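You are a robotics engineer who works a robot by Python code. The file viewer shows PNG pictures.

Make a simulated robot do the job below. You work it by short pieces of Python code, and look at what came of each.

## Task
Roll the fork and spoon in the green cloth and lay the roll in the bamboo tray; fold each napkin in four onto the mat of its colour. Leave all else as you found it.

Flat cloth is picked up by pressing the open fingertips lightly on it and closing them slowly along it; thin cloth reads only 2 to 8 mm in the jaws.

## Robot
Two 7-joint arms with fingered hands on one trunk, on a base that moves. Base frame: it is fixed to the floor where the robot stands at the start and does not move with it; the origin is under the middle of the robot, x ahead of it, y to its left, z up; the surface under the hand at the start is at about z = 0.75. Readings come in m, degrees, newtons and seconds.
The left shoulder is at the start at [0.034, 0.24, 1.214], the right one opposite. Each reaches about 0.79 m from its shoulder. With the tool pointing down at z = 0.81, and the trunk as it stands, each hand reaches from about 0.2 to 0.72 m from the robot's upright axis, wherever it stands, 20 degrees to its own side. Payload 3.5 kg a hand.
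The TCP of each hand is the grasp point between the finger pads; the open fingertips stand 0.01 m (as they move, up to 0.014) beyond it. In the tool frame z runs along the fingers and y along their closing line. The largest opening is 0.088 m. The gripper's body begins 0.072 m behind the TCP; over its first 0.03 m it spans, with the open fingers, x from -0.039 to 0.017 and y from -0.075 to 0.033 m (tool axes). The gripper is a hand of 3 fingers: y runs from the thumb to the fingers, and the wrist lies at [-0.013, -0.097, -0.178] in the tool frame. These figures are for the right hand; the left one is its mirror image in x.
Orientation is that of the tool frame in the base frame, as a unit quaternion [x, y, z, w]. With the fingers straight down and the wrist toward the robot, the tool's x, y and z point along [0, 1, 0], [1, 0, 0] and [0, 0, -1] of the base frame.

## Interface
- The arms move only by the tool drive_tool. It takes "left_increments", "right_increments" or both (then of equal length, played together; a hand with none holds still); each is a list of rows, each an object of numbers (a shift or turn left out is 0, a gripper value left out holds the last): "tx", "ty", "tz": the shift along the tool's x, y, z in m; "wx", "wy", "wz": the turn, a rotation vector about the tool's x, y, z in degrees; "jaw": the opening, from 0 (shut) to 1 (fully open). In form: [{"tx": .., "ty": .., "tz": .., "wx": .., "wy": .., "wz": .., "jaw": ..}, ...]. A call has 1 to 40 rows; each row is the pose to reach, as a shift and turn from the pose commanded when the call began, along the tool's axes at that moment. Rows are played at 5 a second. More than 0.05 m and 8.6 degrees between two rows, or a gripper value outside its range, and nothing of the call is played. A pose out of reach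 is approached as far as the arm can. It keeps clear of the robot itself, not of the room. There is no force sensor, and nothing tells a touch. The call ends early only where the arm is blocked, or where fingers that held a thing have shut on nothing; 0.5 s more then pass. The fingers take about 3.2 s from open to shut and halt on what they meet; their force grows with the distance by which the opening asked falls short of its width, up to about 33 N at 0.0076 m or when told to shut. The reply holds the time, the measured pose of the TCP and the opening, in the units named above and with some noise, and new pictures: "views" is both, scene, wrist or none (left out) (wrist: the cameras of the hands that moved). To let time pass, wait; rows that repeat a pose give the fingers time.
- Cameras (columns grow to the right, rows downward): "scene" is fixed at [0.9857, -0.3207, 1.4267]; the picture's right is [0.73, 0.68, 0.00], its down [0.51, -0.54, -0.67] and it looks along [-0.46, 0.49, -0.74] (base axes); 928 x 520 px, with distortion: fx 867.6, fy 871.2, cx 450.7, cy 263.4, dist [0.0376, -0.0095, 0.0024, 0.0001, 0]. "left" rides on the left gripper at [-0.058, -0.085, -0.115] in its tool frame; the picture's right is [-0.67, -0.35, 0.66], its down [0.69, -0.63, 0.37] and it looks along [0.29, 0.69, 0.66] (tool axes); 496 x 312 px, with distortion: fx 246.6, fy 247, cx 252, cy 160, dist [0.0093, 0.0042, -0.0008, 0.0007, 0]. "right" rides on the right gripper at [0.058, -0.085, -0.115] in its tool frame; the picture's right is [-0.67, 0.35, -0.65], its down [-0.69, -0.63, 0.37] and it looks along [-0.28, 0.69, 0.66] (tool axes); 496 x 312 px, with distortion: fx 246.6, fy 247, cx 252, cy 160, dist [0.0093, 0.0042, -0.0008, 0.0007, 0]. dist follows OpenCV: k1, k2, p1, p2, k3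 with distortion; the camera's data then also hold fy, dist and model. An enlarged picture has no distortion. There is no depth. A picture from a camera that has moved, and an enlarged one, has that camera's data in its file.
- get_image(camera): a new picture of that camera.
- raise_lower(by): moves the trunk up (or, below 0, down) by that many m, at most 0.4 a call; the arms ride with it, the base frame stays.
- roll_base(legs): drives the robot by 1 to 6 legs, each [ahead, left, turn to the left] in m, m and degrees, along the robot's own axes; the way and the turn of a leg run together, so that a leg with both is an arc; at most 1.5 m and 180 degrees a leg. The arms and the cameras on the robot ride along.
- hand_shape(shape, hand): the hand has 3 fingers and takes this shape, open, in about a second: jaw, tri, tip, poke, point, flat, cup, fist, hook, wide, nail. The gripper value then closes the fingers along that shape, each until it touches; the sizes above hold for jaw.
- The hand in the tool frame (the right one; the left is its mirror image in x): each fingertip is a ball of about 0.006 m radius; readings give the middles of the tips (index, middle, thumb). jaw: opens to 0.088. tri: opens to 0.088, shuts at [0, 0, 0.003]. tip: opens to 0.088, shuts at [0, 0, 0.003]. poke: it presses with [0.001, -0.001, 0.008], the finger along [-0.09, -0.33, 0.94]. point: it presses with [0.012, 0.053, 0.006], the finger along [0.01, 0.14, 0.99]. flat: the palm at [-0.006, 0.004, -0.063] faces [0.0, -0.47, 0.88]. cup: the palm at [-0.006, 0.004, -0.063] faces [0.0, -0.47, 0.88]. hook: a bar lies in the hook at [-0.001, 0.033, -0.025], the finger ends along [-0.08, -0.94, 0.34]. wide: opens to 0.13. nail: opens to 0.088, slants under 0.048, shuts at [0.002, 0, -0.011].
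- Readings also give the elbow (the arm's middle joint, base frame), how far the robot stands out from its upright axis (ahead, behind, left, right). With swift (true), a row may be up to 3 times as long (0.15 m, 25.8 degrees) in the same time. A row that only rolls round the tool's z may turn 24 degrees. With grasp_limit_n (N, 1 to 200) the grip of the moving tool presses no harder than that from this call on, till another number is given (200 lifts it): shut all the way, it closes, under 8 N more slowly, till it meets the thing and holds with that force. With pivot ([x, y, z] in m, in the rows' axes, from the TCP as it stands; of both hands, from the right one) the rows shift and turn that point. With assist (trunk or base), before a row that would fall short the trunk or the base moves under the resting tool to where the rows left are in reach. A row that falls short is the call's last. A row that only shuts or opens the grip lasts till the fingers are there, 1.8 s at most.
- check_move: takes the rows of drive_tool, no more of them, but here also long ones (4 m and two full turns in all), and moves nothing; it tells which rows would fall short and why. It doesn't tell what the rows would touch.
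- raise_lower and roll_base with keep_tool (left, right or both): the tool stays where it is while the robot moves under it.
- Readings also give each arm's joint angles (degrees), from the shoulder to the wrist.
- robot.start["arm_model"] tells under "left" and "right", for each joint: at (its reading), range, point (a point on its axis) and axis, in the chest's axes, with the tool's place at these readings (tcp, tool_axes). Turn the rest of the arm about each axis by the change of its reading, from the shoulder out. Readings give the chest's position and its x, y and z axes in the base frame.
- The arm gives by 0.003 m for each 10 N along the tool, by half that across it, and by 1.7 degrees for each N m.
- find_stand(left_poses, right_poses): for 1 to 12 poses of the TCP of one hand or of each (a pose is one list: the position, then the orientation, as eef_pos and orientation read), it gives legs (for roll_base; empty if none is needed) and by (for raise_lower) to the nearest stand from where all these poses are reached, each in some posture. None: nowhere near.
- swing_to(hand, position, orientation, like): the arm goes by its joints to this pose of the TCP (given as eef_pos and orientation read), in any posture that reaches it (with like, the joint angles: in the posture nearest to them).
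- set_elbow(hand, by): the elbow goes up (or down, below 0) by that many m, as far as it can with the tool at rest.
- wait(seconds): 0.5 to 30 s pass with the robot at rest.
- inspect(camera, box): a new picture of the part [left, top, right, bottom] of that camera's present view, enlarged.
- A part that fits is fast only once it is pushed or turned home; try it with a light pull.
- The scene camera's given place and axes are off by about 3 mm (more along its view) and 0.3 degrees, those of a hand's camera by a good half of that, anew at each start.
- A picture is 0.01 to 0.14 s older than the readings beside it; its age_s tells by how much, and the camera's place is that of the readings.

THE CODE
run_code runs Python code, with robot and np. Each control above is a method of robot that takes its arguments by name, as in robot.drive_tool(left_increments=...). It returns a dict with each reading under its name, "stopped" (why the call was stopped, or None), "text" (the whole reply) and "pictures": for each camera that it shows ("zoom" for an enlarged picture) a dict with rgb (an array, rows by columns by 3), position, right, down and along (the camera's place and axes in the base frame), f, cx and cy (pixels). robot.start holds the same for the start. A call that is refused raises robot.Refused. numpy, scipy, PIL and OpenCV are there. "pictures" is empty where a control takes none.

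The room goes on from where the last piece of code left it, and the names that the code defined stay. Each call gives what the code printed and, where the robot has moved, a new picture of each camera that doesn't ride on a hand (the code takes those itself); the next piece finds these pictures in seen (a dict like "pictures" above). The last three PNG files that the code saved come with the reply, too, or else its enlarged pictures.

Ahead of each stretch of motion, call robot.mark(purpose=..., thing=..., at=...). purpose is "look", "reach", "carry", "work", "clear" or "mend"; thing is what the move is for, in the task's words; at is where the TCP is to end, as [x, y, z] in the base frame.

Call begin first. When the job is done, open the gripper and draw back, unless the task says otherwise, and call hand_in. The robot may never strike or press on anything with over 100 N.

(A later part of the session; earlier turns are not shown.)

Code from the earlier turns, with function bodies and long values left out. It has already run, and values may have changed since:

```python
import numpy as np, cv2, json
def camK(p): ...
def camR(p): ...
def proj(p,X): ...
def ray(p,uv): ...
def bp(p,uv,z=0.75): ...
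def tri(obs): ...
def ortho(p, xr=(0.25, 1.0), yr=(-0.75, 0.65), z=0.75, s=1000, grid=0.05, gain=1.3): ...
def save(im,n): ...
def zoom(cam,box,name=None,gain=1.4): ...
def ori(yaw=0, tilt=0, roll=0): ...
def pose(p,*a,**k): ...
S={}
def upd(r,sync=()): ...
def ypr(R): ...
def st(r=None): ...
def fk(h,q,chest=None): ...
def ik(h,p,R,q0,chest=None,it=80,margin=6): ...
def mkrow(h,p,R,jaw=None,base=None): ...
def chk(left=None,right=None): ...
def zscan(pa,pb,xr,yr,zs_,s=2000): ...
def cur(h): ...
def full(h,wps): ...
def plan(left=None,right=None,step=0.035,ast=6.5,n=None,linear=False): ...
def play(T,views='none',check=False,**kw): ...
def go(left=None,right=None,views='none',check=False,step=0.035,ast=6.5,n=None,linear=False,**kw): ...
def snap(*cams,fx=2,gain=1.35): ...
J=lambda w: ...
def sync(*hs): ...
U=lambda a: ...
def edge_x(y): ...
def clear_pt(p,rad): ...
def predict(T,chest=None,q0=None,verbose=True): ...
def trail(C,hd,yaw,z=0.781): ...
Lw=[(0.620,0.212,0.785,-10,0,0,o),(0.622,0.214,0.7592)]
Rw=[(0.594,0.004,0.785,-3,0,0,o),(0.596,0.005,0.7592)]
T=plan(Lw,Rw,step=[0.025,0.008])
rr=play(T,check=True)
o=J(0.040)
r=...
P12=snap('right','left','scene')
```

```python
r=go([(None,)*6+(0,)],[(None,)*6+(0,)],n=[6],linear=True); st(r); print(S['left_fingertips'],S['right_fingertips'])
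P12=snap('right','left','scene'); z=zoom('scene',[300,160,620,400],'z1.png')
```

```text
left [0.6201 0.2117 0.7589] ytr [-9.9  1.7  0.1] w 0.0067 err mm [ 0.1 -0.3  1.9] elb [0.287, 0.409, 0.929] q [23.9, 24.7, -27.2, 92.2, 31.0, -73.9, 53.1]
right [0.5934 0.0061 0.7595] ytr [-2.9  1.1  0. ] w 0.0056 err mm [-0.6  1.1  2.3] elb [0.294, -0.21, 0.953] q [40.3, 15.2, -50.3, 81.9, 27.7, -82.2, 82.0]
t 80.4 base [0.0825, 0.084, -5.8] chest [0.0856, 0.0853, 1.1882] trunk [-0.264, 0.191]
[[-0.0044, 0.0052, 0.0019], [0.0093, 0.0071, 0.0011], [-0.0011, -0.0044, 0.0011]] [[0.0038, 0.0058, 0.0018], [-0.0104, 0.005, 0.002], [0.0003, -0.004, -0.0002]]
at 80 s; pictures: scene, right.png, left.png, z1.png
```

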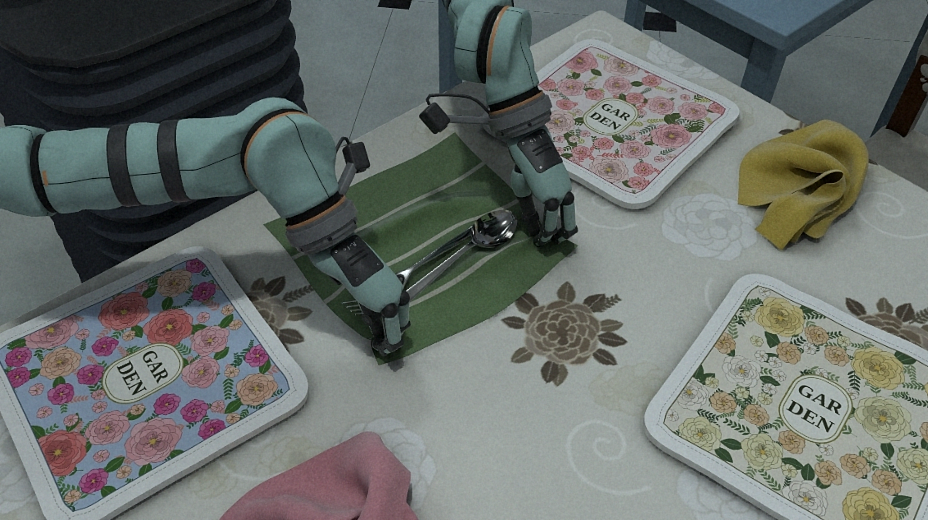

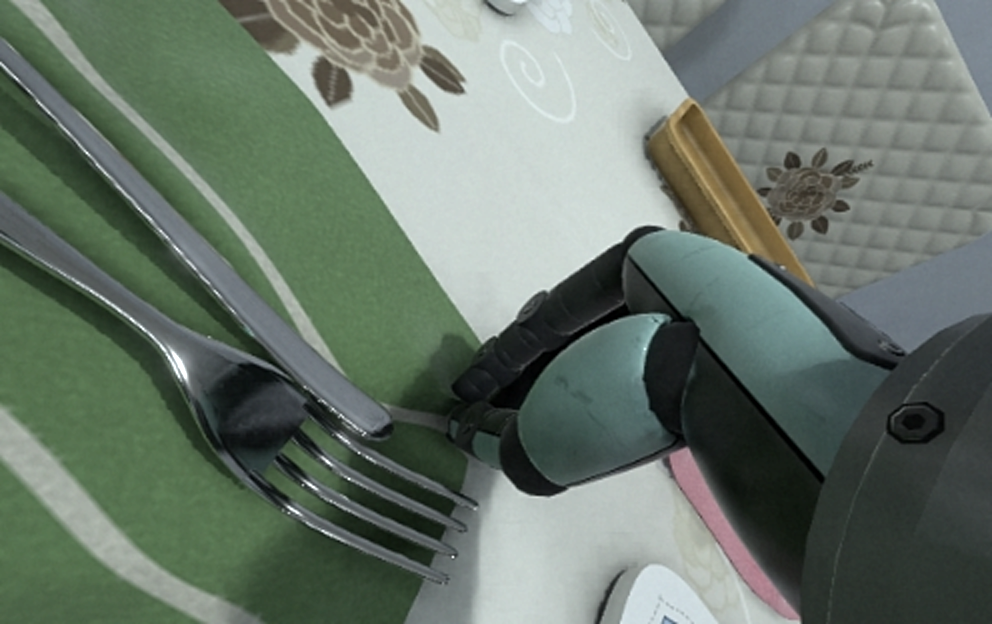

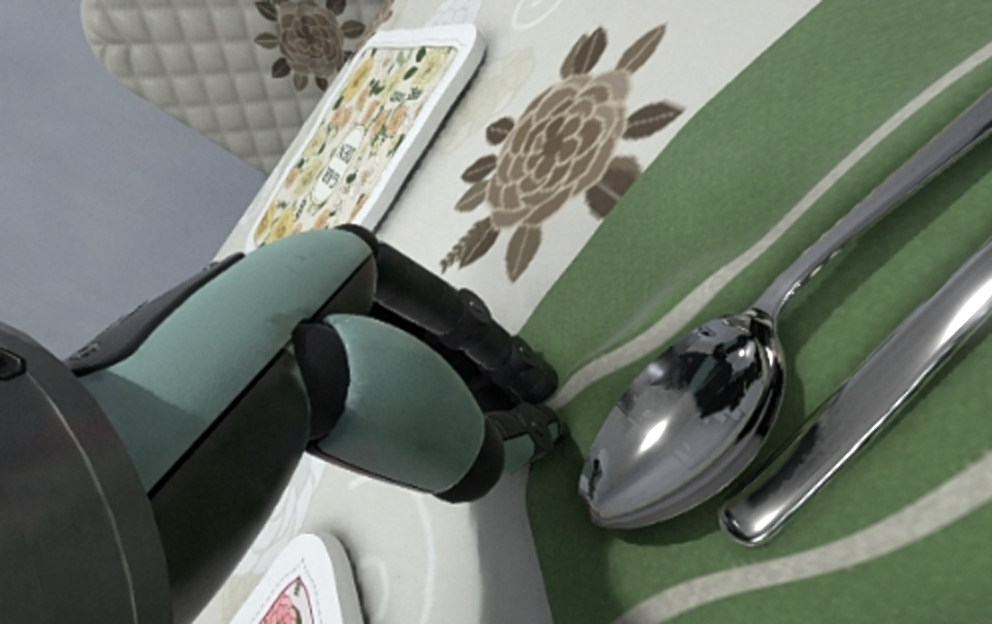

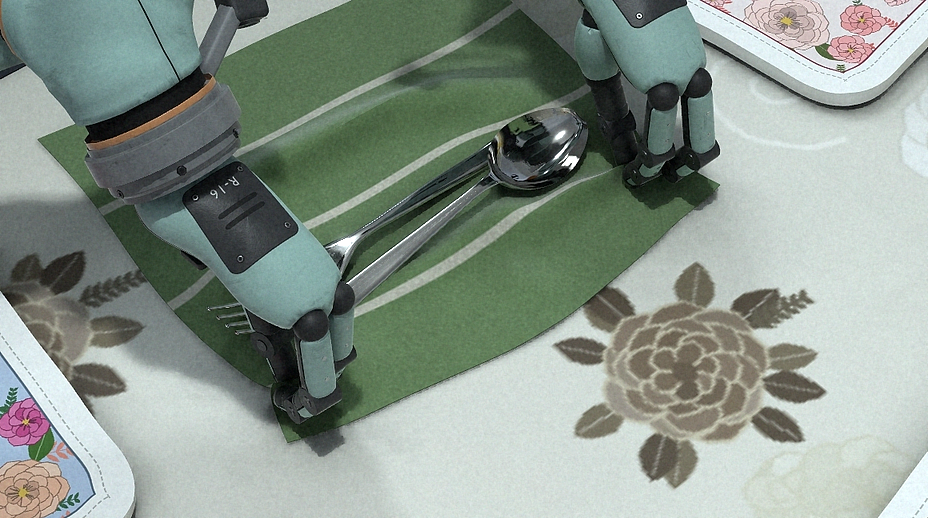

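```python
robot.mark(purpose='work',thing='green cloth',at=[0.575,0.215,0.795])
r=go([(0.618,0.213,0.775,-10,6),(0.598,0.216,0.797,-10,20)],[(0.591,0.004,0.775,-3,6),(0.572,0.004,0.797,-3,20)],step=0.008,ast=4); st(r)
P13=snap('right','left','scene'); z=zoom('scene',[300,160,620,400],'z1.png')
```

```text
left [0.5981 0.2157 0.7969] ytr [-10.2  20.4  -0.1] w 0.002 err mm [ 0.1 -0.3 -0.1] elb [0.226, 0.437, 0.9159] q [11.9, 27.6, -27.7, 107.3, 8.4, -59.2, 58.0]
right [0.5718 0.0042 0.7973] ytr [-2.9 19.8 -0.1] w 0.005 err mm [-0.2  0.2  0.3] elb [0.252, -0.236, 0.932] q [32.0, 19.5, -54.8, 97.9, 4.2, -81.9, 92.0]
t 82.5 base [0.0825, 0.084, -5.8] chest [0.0868, 0.0851, 1.1881] trunk [-0.264, 0.191]
at 83 s; pictures: scene, right.png, left.png, z1.png
```

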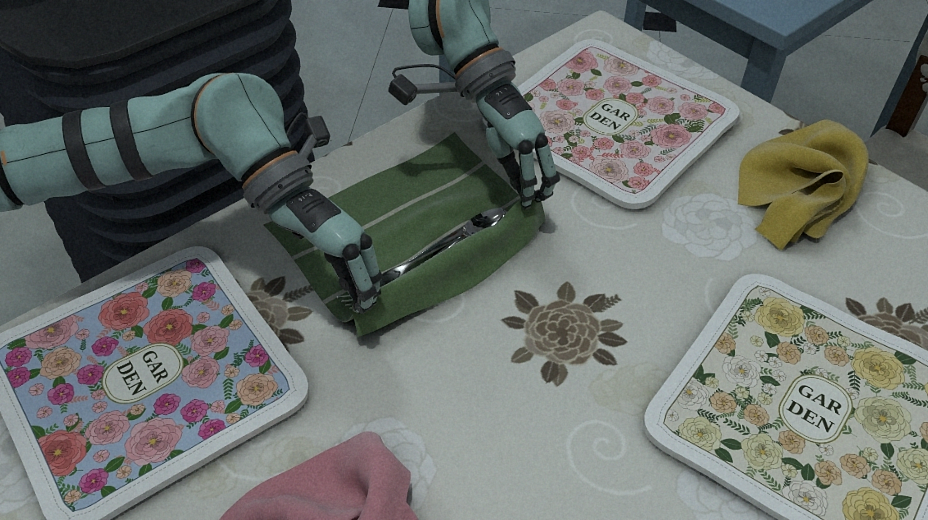

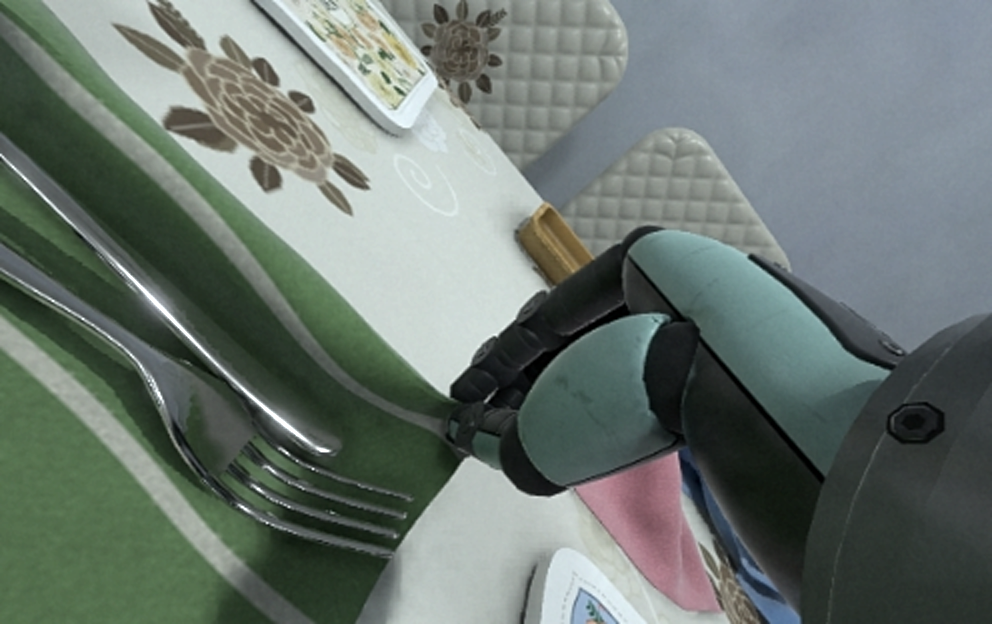

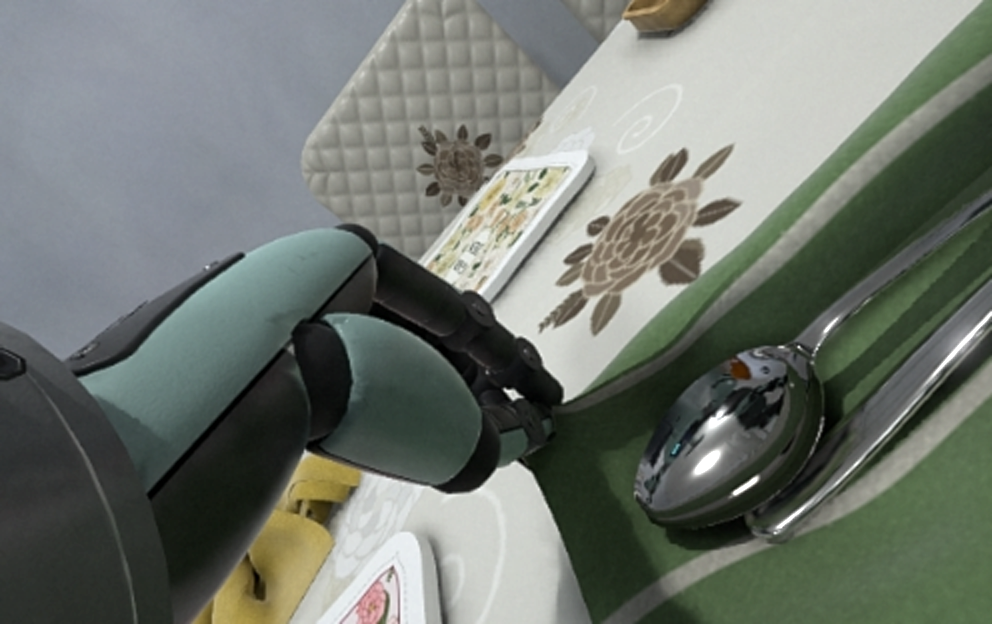

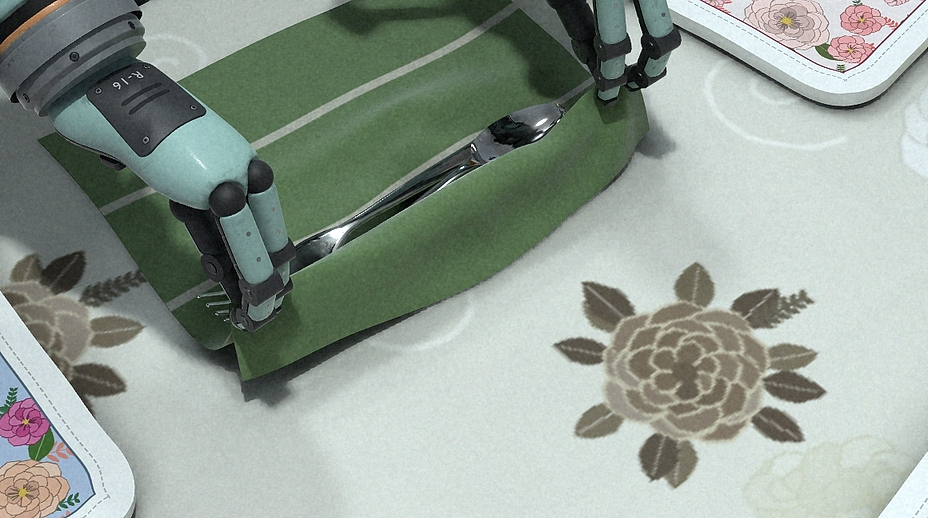

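```python
robot.mark(purpose='mend',thing='green cloth',at=[0.612,0.214,0.765])
r=go([(0.620,0.215,0.795,-10,12),(0.613,0.215,0.766,-10,2)],[(0.595,0.004,0.795,-3,12),(0.588,0.004,0.766,-3,2)],step=0.008,ast=4)
o=J(0.026)
r=go([(None,)*6+(o,),(0.622,0.21,0.795,-10,0)],[(None,)*6+(o,),(0.60,0.012,0.795,-3,0)],n=[4,3]); st(r)
P13=snap('right','left','scene'); z=zoom('scene',[300,160,620,400],'z1.png')
save(np.hstack([ortho(P13[c],(0.36,0.70),(-0.05,0.30),0.752,1700,0.02) for c in('scene','left','right')]),'o.png')
```

```text
left [0.6223 0.2098 0.7943] ytr [-10.3   0.5   0. ] w 0.0263 err mm [ 0.3 -0.2 -0.7] elb [0.298, 0.411, 0.935] q [25.8, 25.5, -25.1, 97.1, 37.2, -82.9, 54.8]
right [0.5999 0.0124 0.7949] ytr [-2.9 -0.   0. ] w 0.024 err mm [-0.1  0.4 -0.1] elb [0.302, -0.203, 0.957] q [41.8, 13.9, -46.2, 85.3, 32.5, -90.2, 80.9]
t 87.4 base [0.0825, 0.084, -5.8] chest [0.0876, 0.0852, 1.188] trunk [-0.264, 0.191]
at 87 s; pictures: scene, left.png, z1.png, o.png
```

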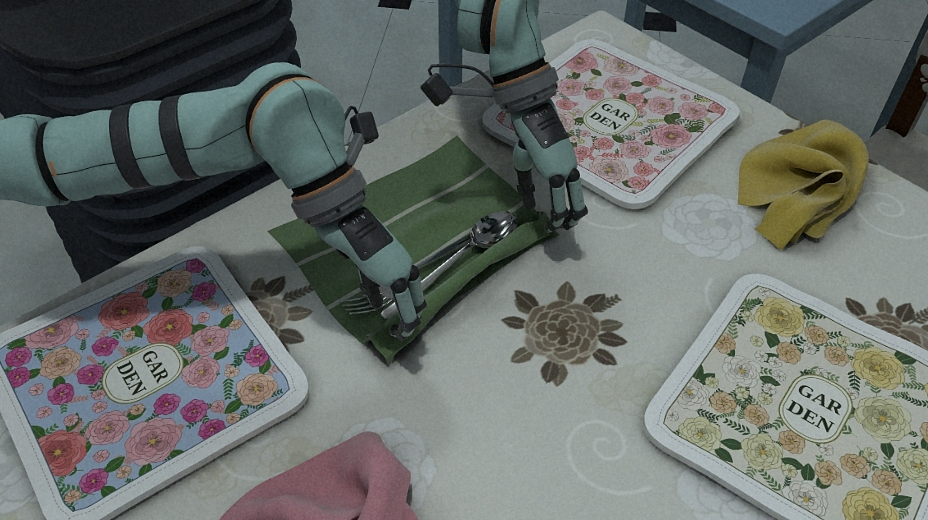

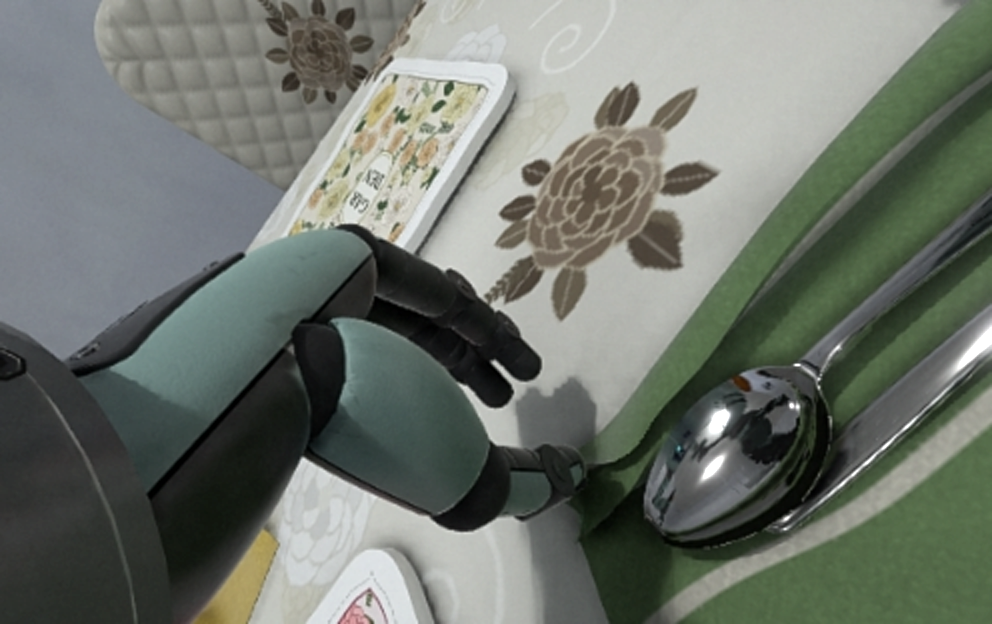

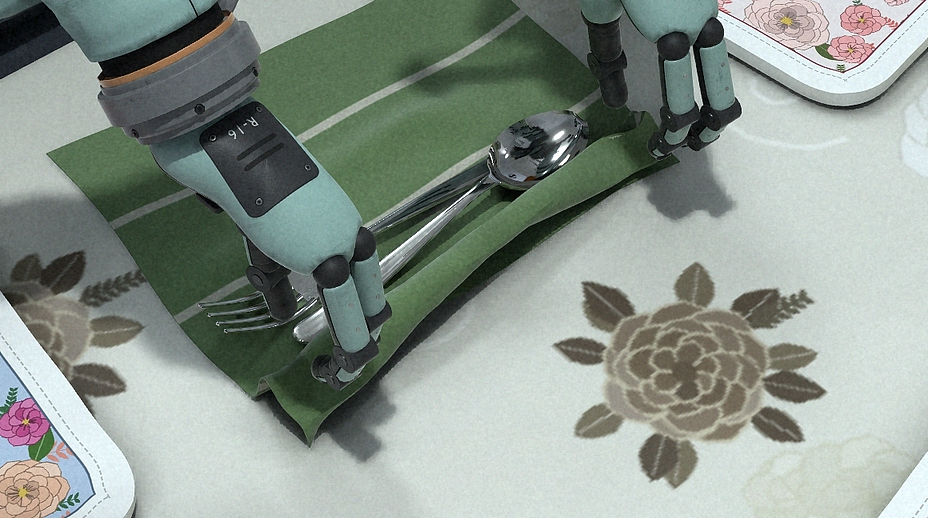

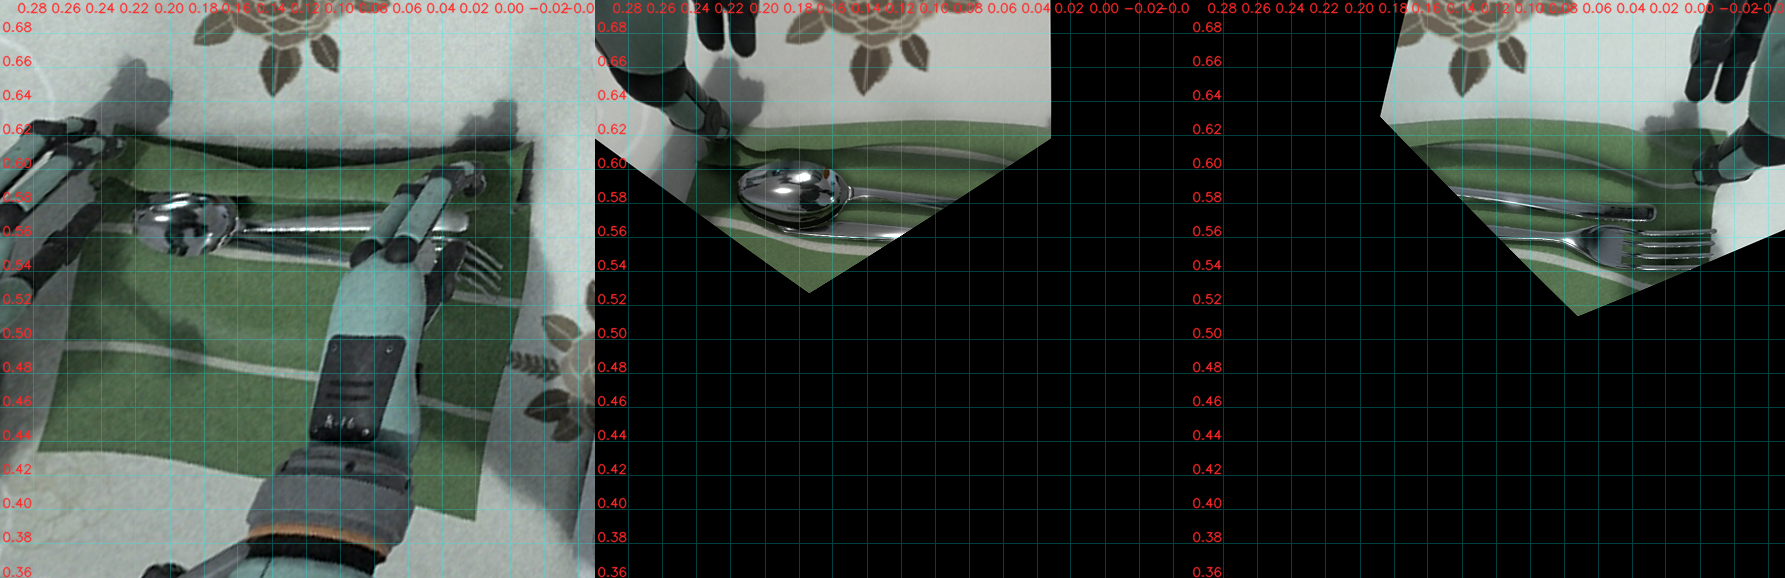

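```python
za=zoom('scene',[335,300,455,380],'z1.png',1.8)
zb=zoom('scene',[480,190,600,270],'z2.png',1.8)
snap('right')
```

```text
at 87 s; pictures: z1.png, z2.png, right.png
```

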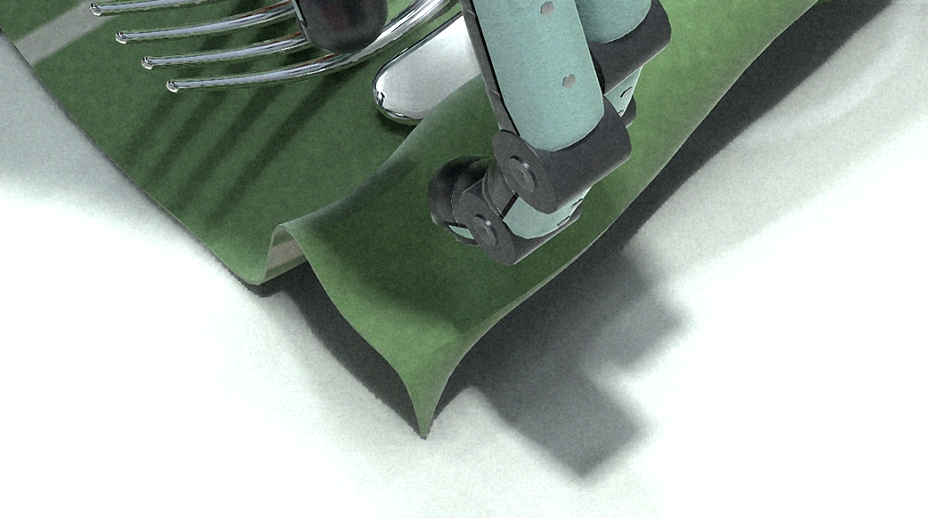

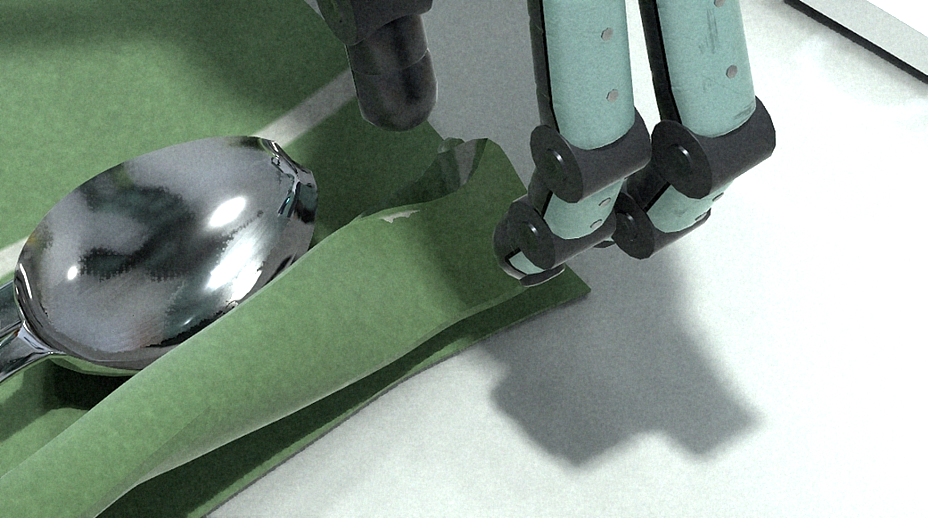

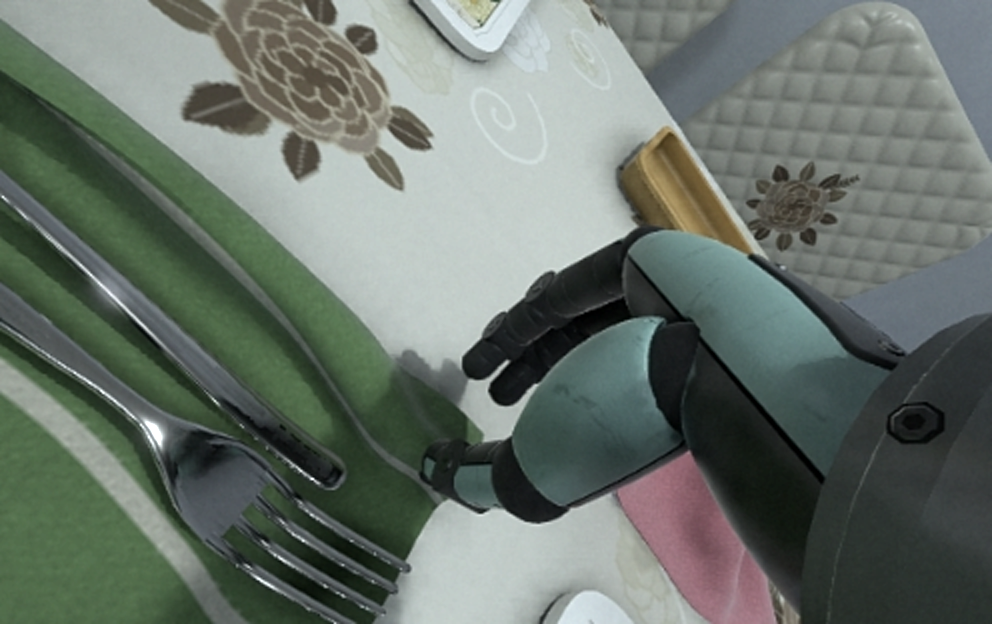

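```python
robot.mark(purpose='reach',thing='green cloth',at=[0.622,0.217,0.758])
o=J(0.026)
r=go([(0.623,0.216,0.775,-8,0.6,0,o),(0.622,0.216,0.758)],[(0.610,0.010,0.775,-3,0.6,0,o),(0.609,0.010,0.7582)],step=0.008); st(r)
robot.mark(purpose='work',thing='green cloth',at=[0.614,0.217,0.758])
r=go([(0.614,0.217,0.758,None,None,None,0)],[(0.602,0.010,0.7582,None,None,None,0)],n=[9],linear=True); st(r); print(S['left_fingertips'],S['right_fingertips'])
P14=snap('right','left','scene'); z=zoom('scene',[300,160,620,400],'z1.png',1.6)
```

```text
left [0.6214 0.2157 0.7608] ytr [-8.1  1.  -0.1] w 0.0269 err mm [-0.6 -0.3  2.8] elb [0.289, 0.408, 0.929] q [24.2, 24.6, -26.5, 92.1, 31.5, -75.8, 54.8]
right [0.6088 0.0108 0.7608] ytr [-2.8  0.6  0. ] w 0.0235 err mm [-0.2  0.8  2.6] elb [0.305, -0.199, 0.959] q [42.8, 13.4, -49.5, 77.2, 28.6, -80.5, 80.0]
t 89.0 base [0.0825, 0.084, -5.8] chest [0.0855, 0.0849, 1.188] trunk [-0.264, 0.191]
left [0.6149 0.2162 0.7598] ytr [-8.1  1.1 -0.1] w 0.0045 err mm [ 0.9 -0.8  1.8] elb [0.282, 0.411, 0.927] q [22.9, 24.8, -26.5, 93.9, 31.0, -76.1, 55.2]
right [0.6026 0.0105 0.7596] ytr [-2.9  0.6  0. ] w 0.0056 err mm [0.6 0.5 1.4] elb [0.3, -0.202, 0.955] q [41.6, 13.7, -49.5, 79.2, 28.1, -81.5, 80.7]
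t 92.6 base [0.0825, 0.084, -5.8] chest [0.0866, 0.0849, 1.1878] trunk [-0.264, 0.191]
[[-0.0033, 0.0072, 0.0037], [0.0105, 0.0056, 0.0018], [0.0002, -0.005, 0.0006]] [[0.0047, 0.0065, 0.0027], [-0.0095, 0.0078, 0.0018], [-0.0003, -0.004, 0.0007]]
at 93 s; pictures: scene, right.png, left.png, z1.png
```

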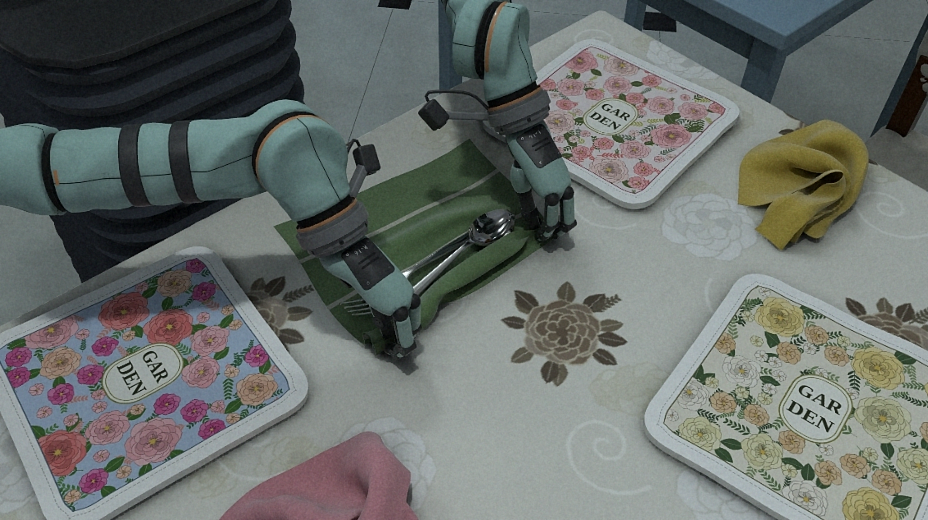

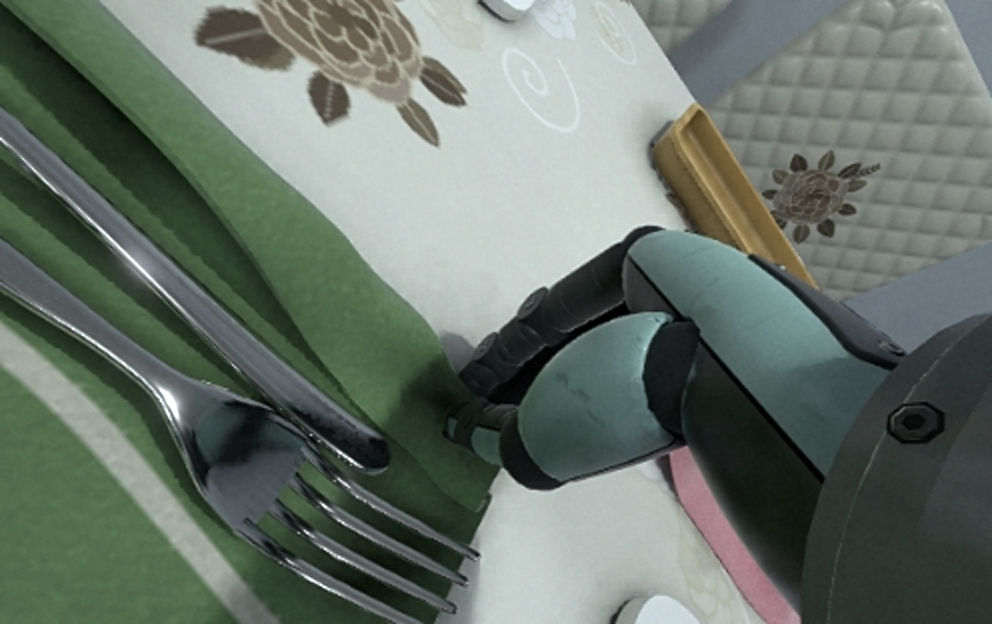

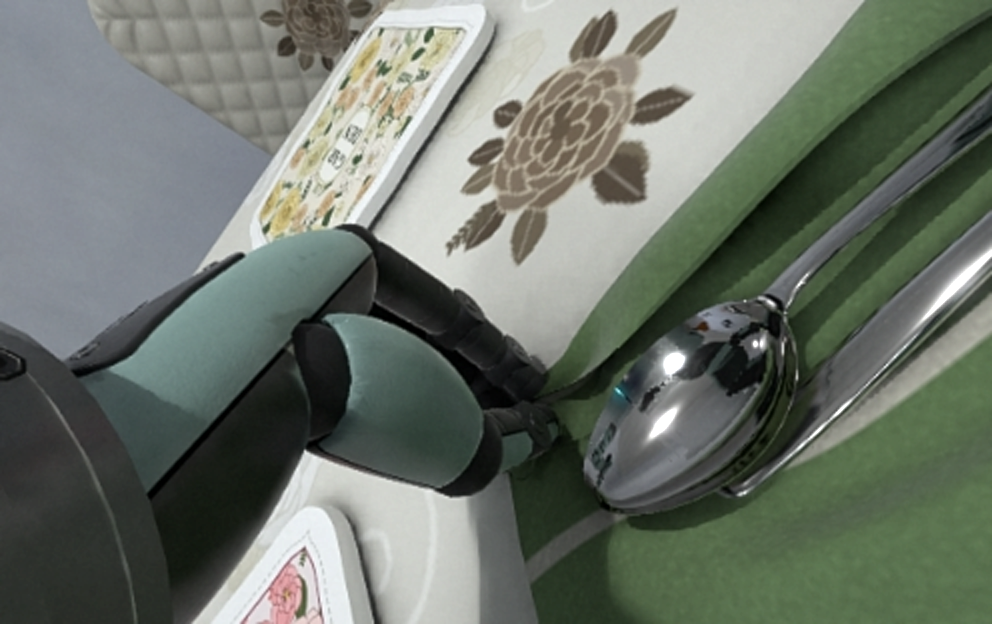

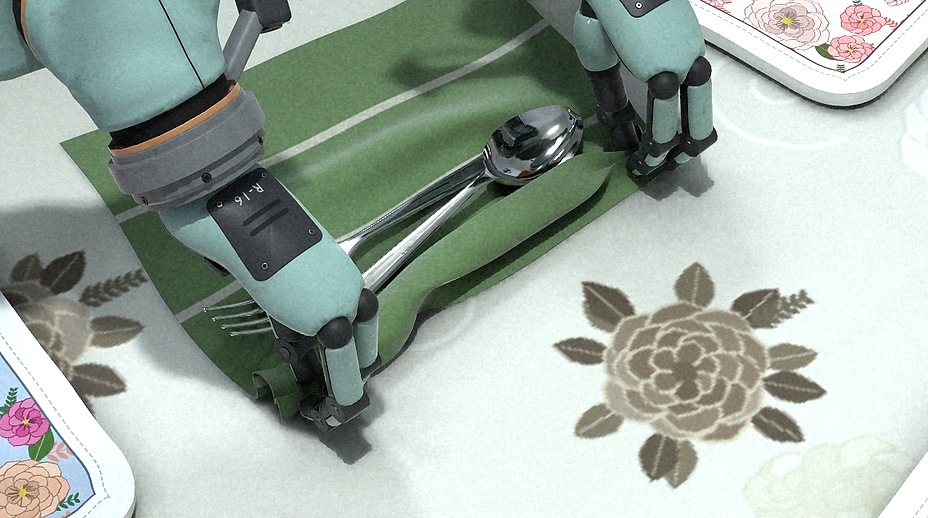

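```python
robot.mark(purpose='work',thing='green cloth',at=[0.59,0.22,0.805])
r=go([(0.612,0.219,0.78,-8,6),(0.594,0.222,0.806,-8,18)],[(0.600,0.008,0.78,-3,6),(0.578,0.006,0.806,-3,18)],step=0.009,ast=4); st(r)
P14=snap('right','left','scene'); z=zoom('scene',[300,160,620,400],'z1.png',1.6)
```

```text
left [0.594  0.2216 0.8058] ytr [-8.1 18.2  0.1] w 0.0042 err mm [ 0.  -0.4 -0.2] elb [0.228, 0.438, 0.918] q [12.3, 27.9, -27.0, 109.7, 11.9, -65.6, 60.0]
right [0.5778 0.0071 0.8061] ytr [-2.7 18.  -0.1] w 0.005 err mm [-0.2  1.1  0.1] elb [0.262, -0.232, 0.936] q [33.8, 18.9, -53.6, 97.7, 8.5, -83.8, 90.4]
t 94.5 base [0.0825, 0.084, -5.8] chest [0.0862, 0.0852, 1.1882] trunk [-0.264, 0.191]
at 95 s; pictures: scene, right.png, left.png, z1.png
```

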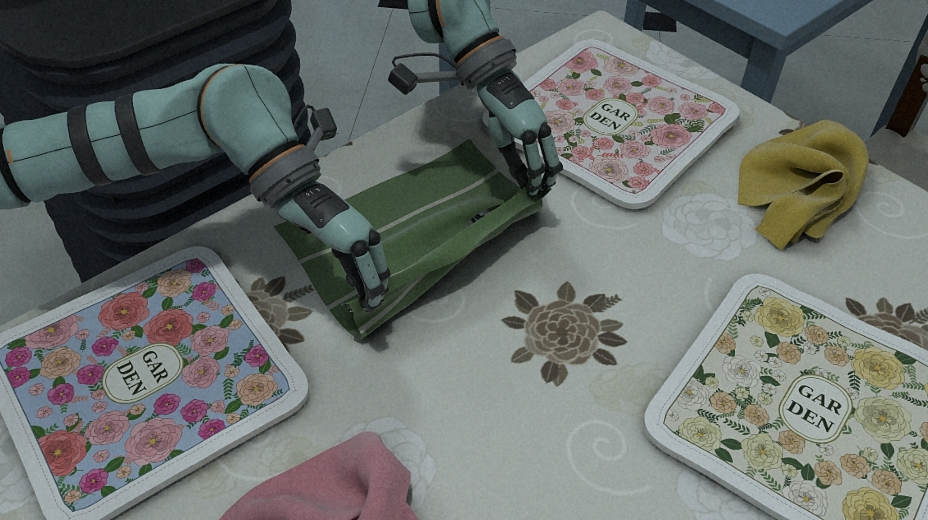

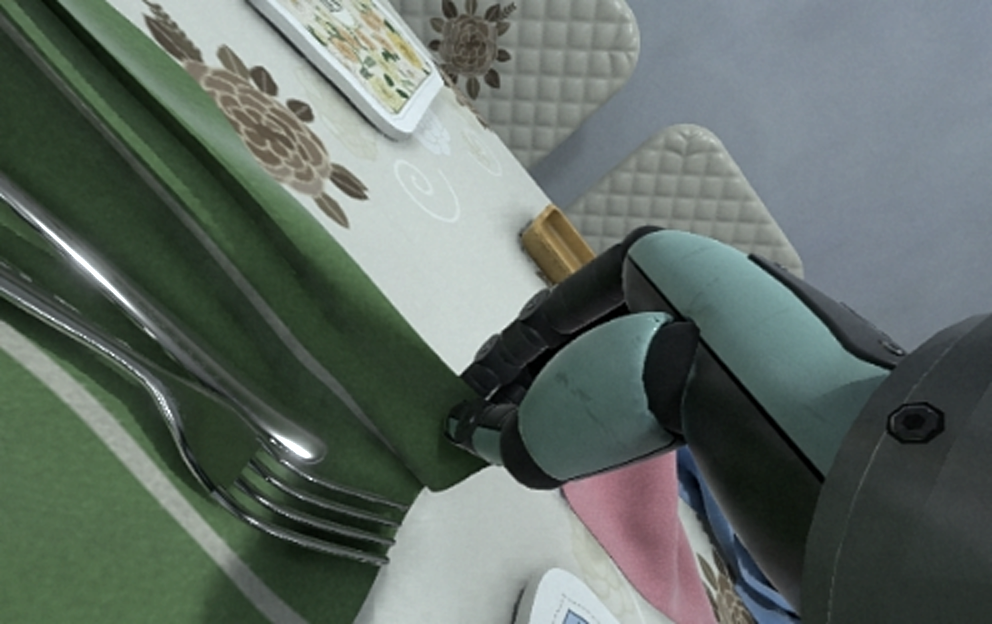

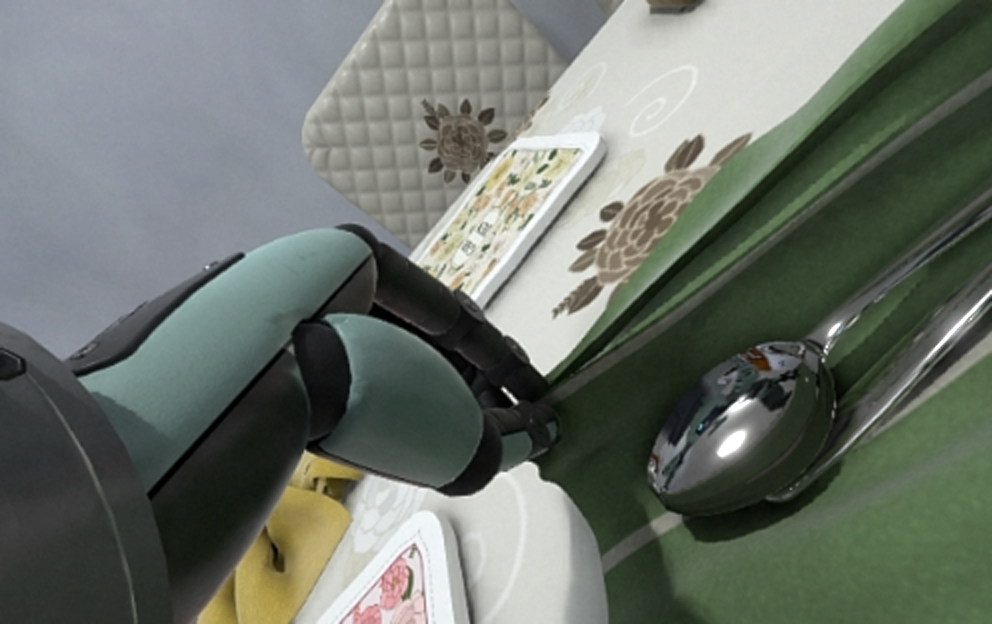

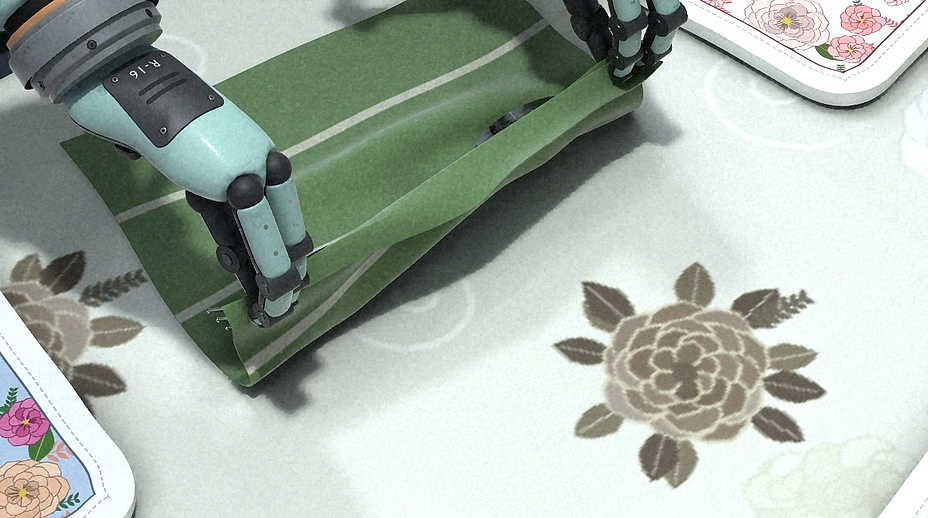

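```python
robot.mark(purpose='work',thing='green cloth',at=[0.527,0.005,0.772])
r=go([(0.578,0.222,0.800,-8,22),(0.562,0.222,0.788,-8,22)],[(0.545,0.006,0.797,-3,26),(0.524,0.006,0.772,-3,28)],step=0.009,ast=4); st(r)
r=go([(None,)*6+(J(0.02),),(0.58,0.222,0.815,-8,10)],n=[3,3]); st(r)
P14=snap('right','left','scene'); z=zoom('scene',[300,150,600,370],'z1.png',1.6)
```

```text
left [0.5618 0.2209 0.7876] ytr [-8.2 22.1  0.1] w 0.0042 err mm [-0.2 -1.1 -0.4] elb [0.187, 0.44, 0.91] q [4.9, 27.0, -28.7, 112.0, -0.3, -58.2, 62.0]
right [0.5235 0.0072 0.7727] ytr [-3.1 28.2  0.1] w 0.005 err mm [-0.5  1.2  0.7] elb [0.21, -0.245, 0.915] q [24.3, 21.1, -62.3, 100.5, -14.9, -79.9, 102.6]
t 96.6 base [0.0825, 0.084, -5.8] chest [0.0862, 0.0851, 1.1879] trunk [-0.264, 0.191]
left [0.5802 0.222  0.8142] ytr [-8.2 10.2  0.2] w 0.0186 err mm [ 0.2  0.  -0.8] elb [0.24, 0.434, 0.919] q [14.4, 27.5, -25.1, 112.7, 24.8, -79.5, 59.2]
right [0.5239 0.0062 0.772 ] ytr [-2.8 27.9 -0. ] w 0.005 err mm [-0.1  0.2  0. ] elb [0.21, -0.246, 0.915] q [24.3, 21.3, -62.3, 100.6, -14.7, -79.9, 102.4]
t 99.3 base [0.0825, 0.084, -5.8] chest [0.087, 0.085, 1.1877] trunk [-0.264, 0.191]
at 99 s; pictures: scene, right.png, left.png, z1.png
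```

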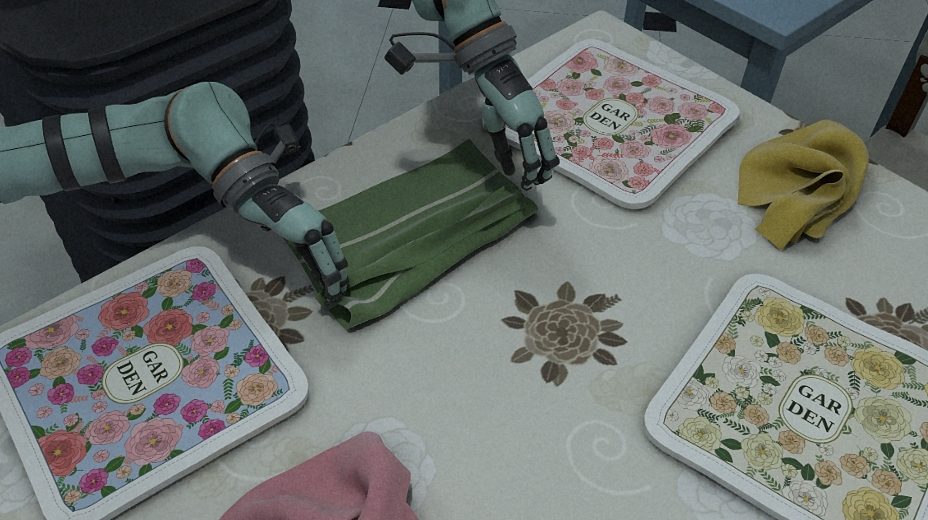

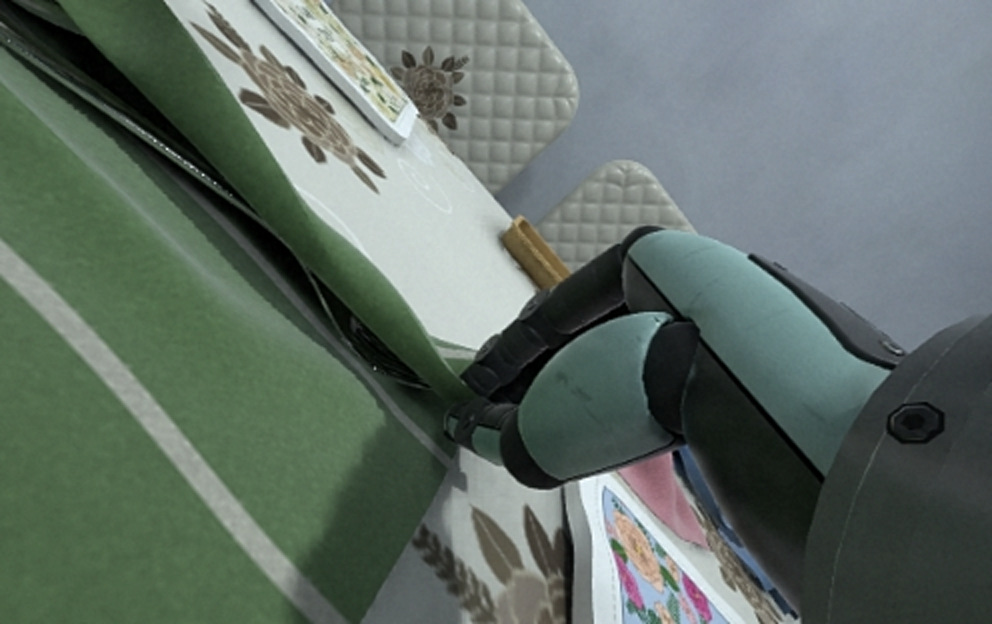

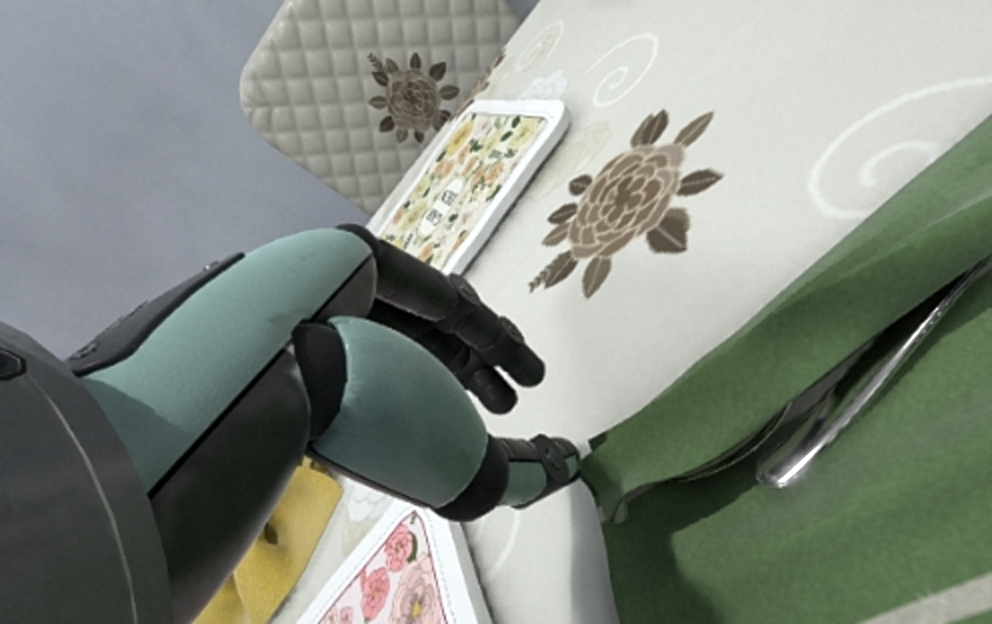

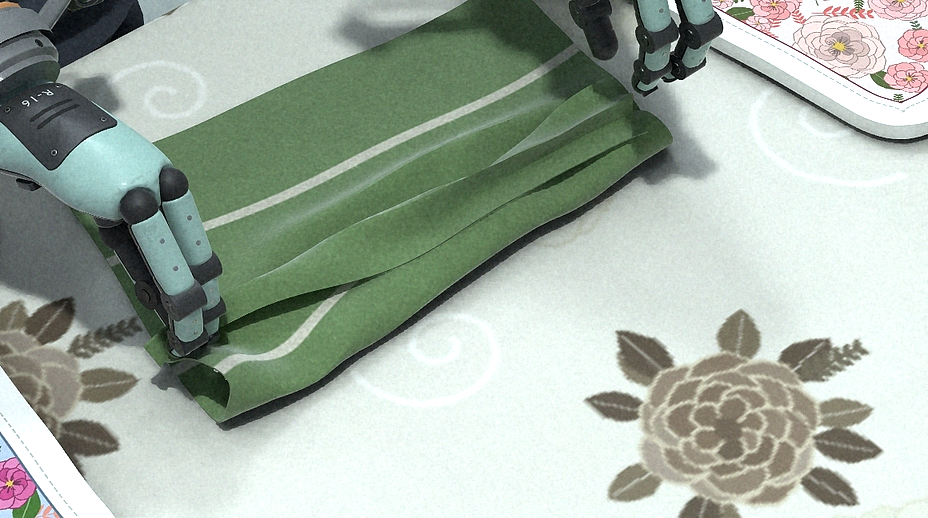

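```python
robot.mark(purpose='work',thing='green cloth',at=[0.575,0.13,0.81])
r=go([(0.578,0.135,0.812,-35,-5,0,J(0.036))],[(0.528,0.004,0.800,-3,20)],step=0.02,ast=5); st(r)
P15=snap('right','left','scene'); z=zoom('scene',[300,150,600,370],'z1.png',1.6)
```

```text
left [0.5773 0.1348 0.8115] ytr [-35.   -4.9   0.3] w 0.0345 err mm [-0.7 -0.2 -0.5] elb [0.324, 0.4, 0.948] q [31.8, 25.6, -33.3, 99.9, 53.4, -88.1, 41.8]
right [0.5276 0.0038 0.8   ] ytr [-2.7 19.9 -0.2] w 0.005 err mm [-0.4 -0.2  0. ] elb [0.222, -0.245, 0.92] q [26.2, 20.9, -56.4, 106.5, 2.1, -87.2, 93.3]
t 101.2 base [0.0825, 0.084, -5.8] chest [0.0871, 0.0847, 1.1883] trunk [-0.264, 0.191]
at 101 s; pictures: scene, right.png, left.png, z1.png
```

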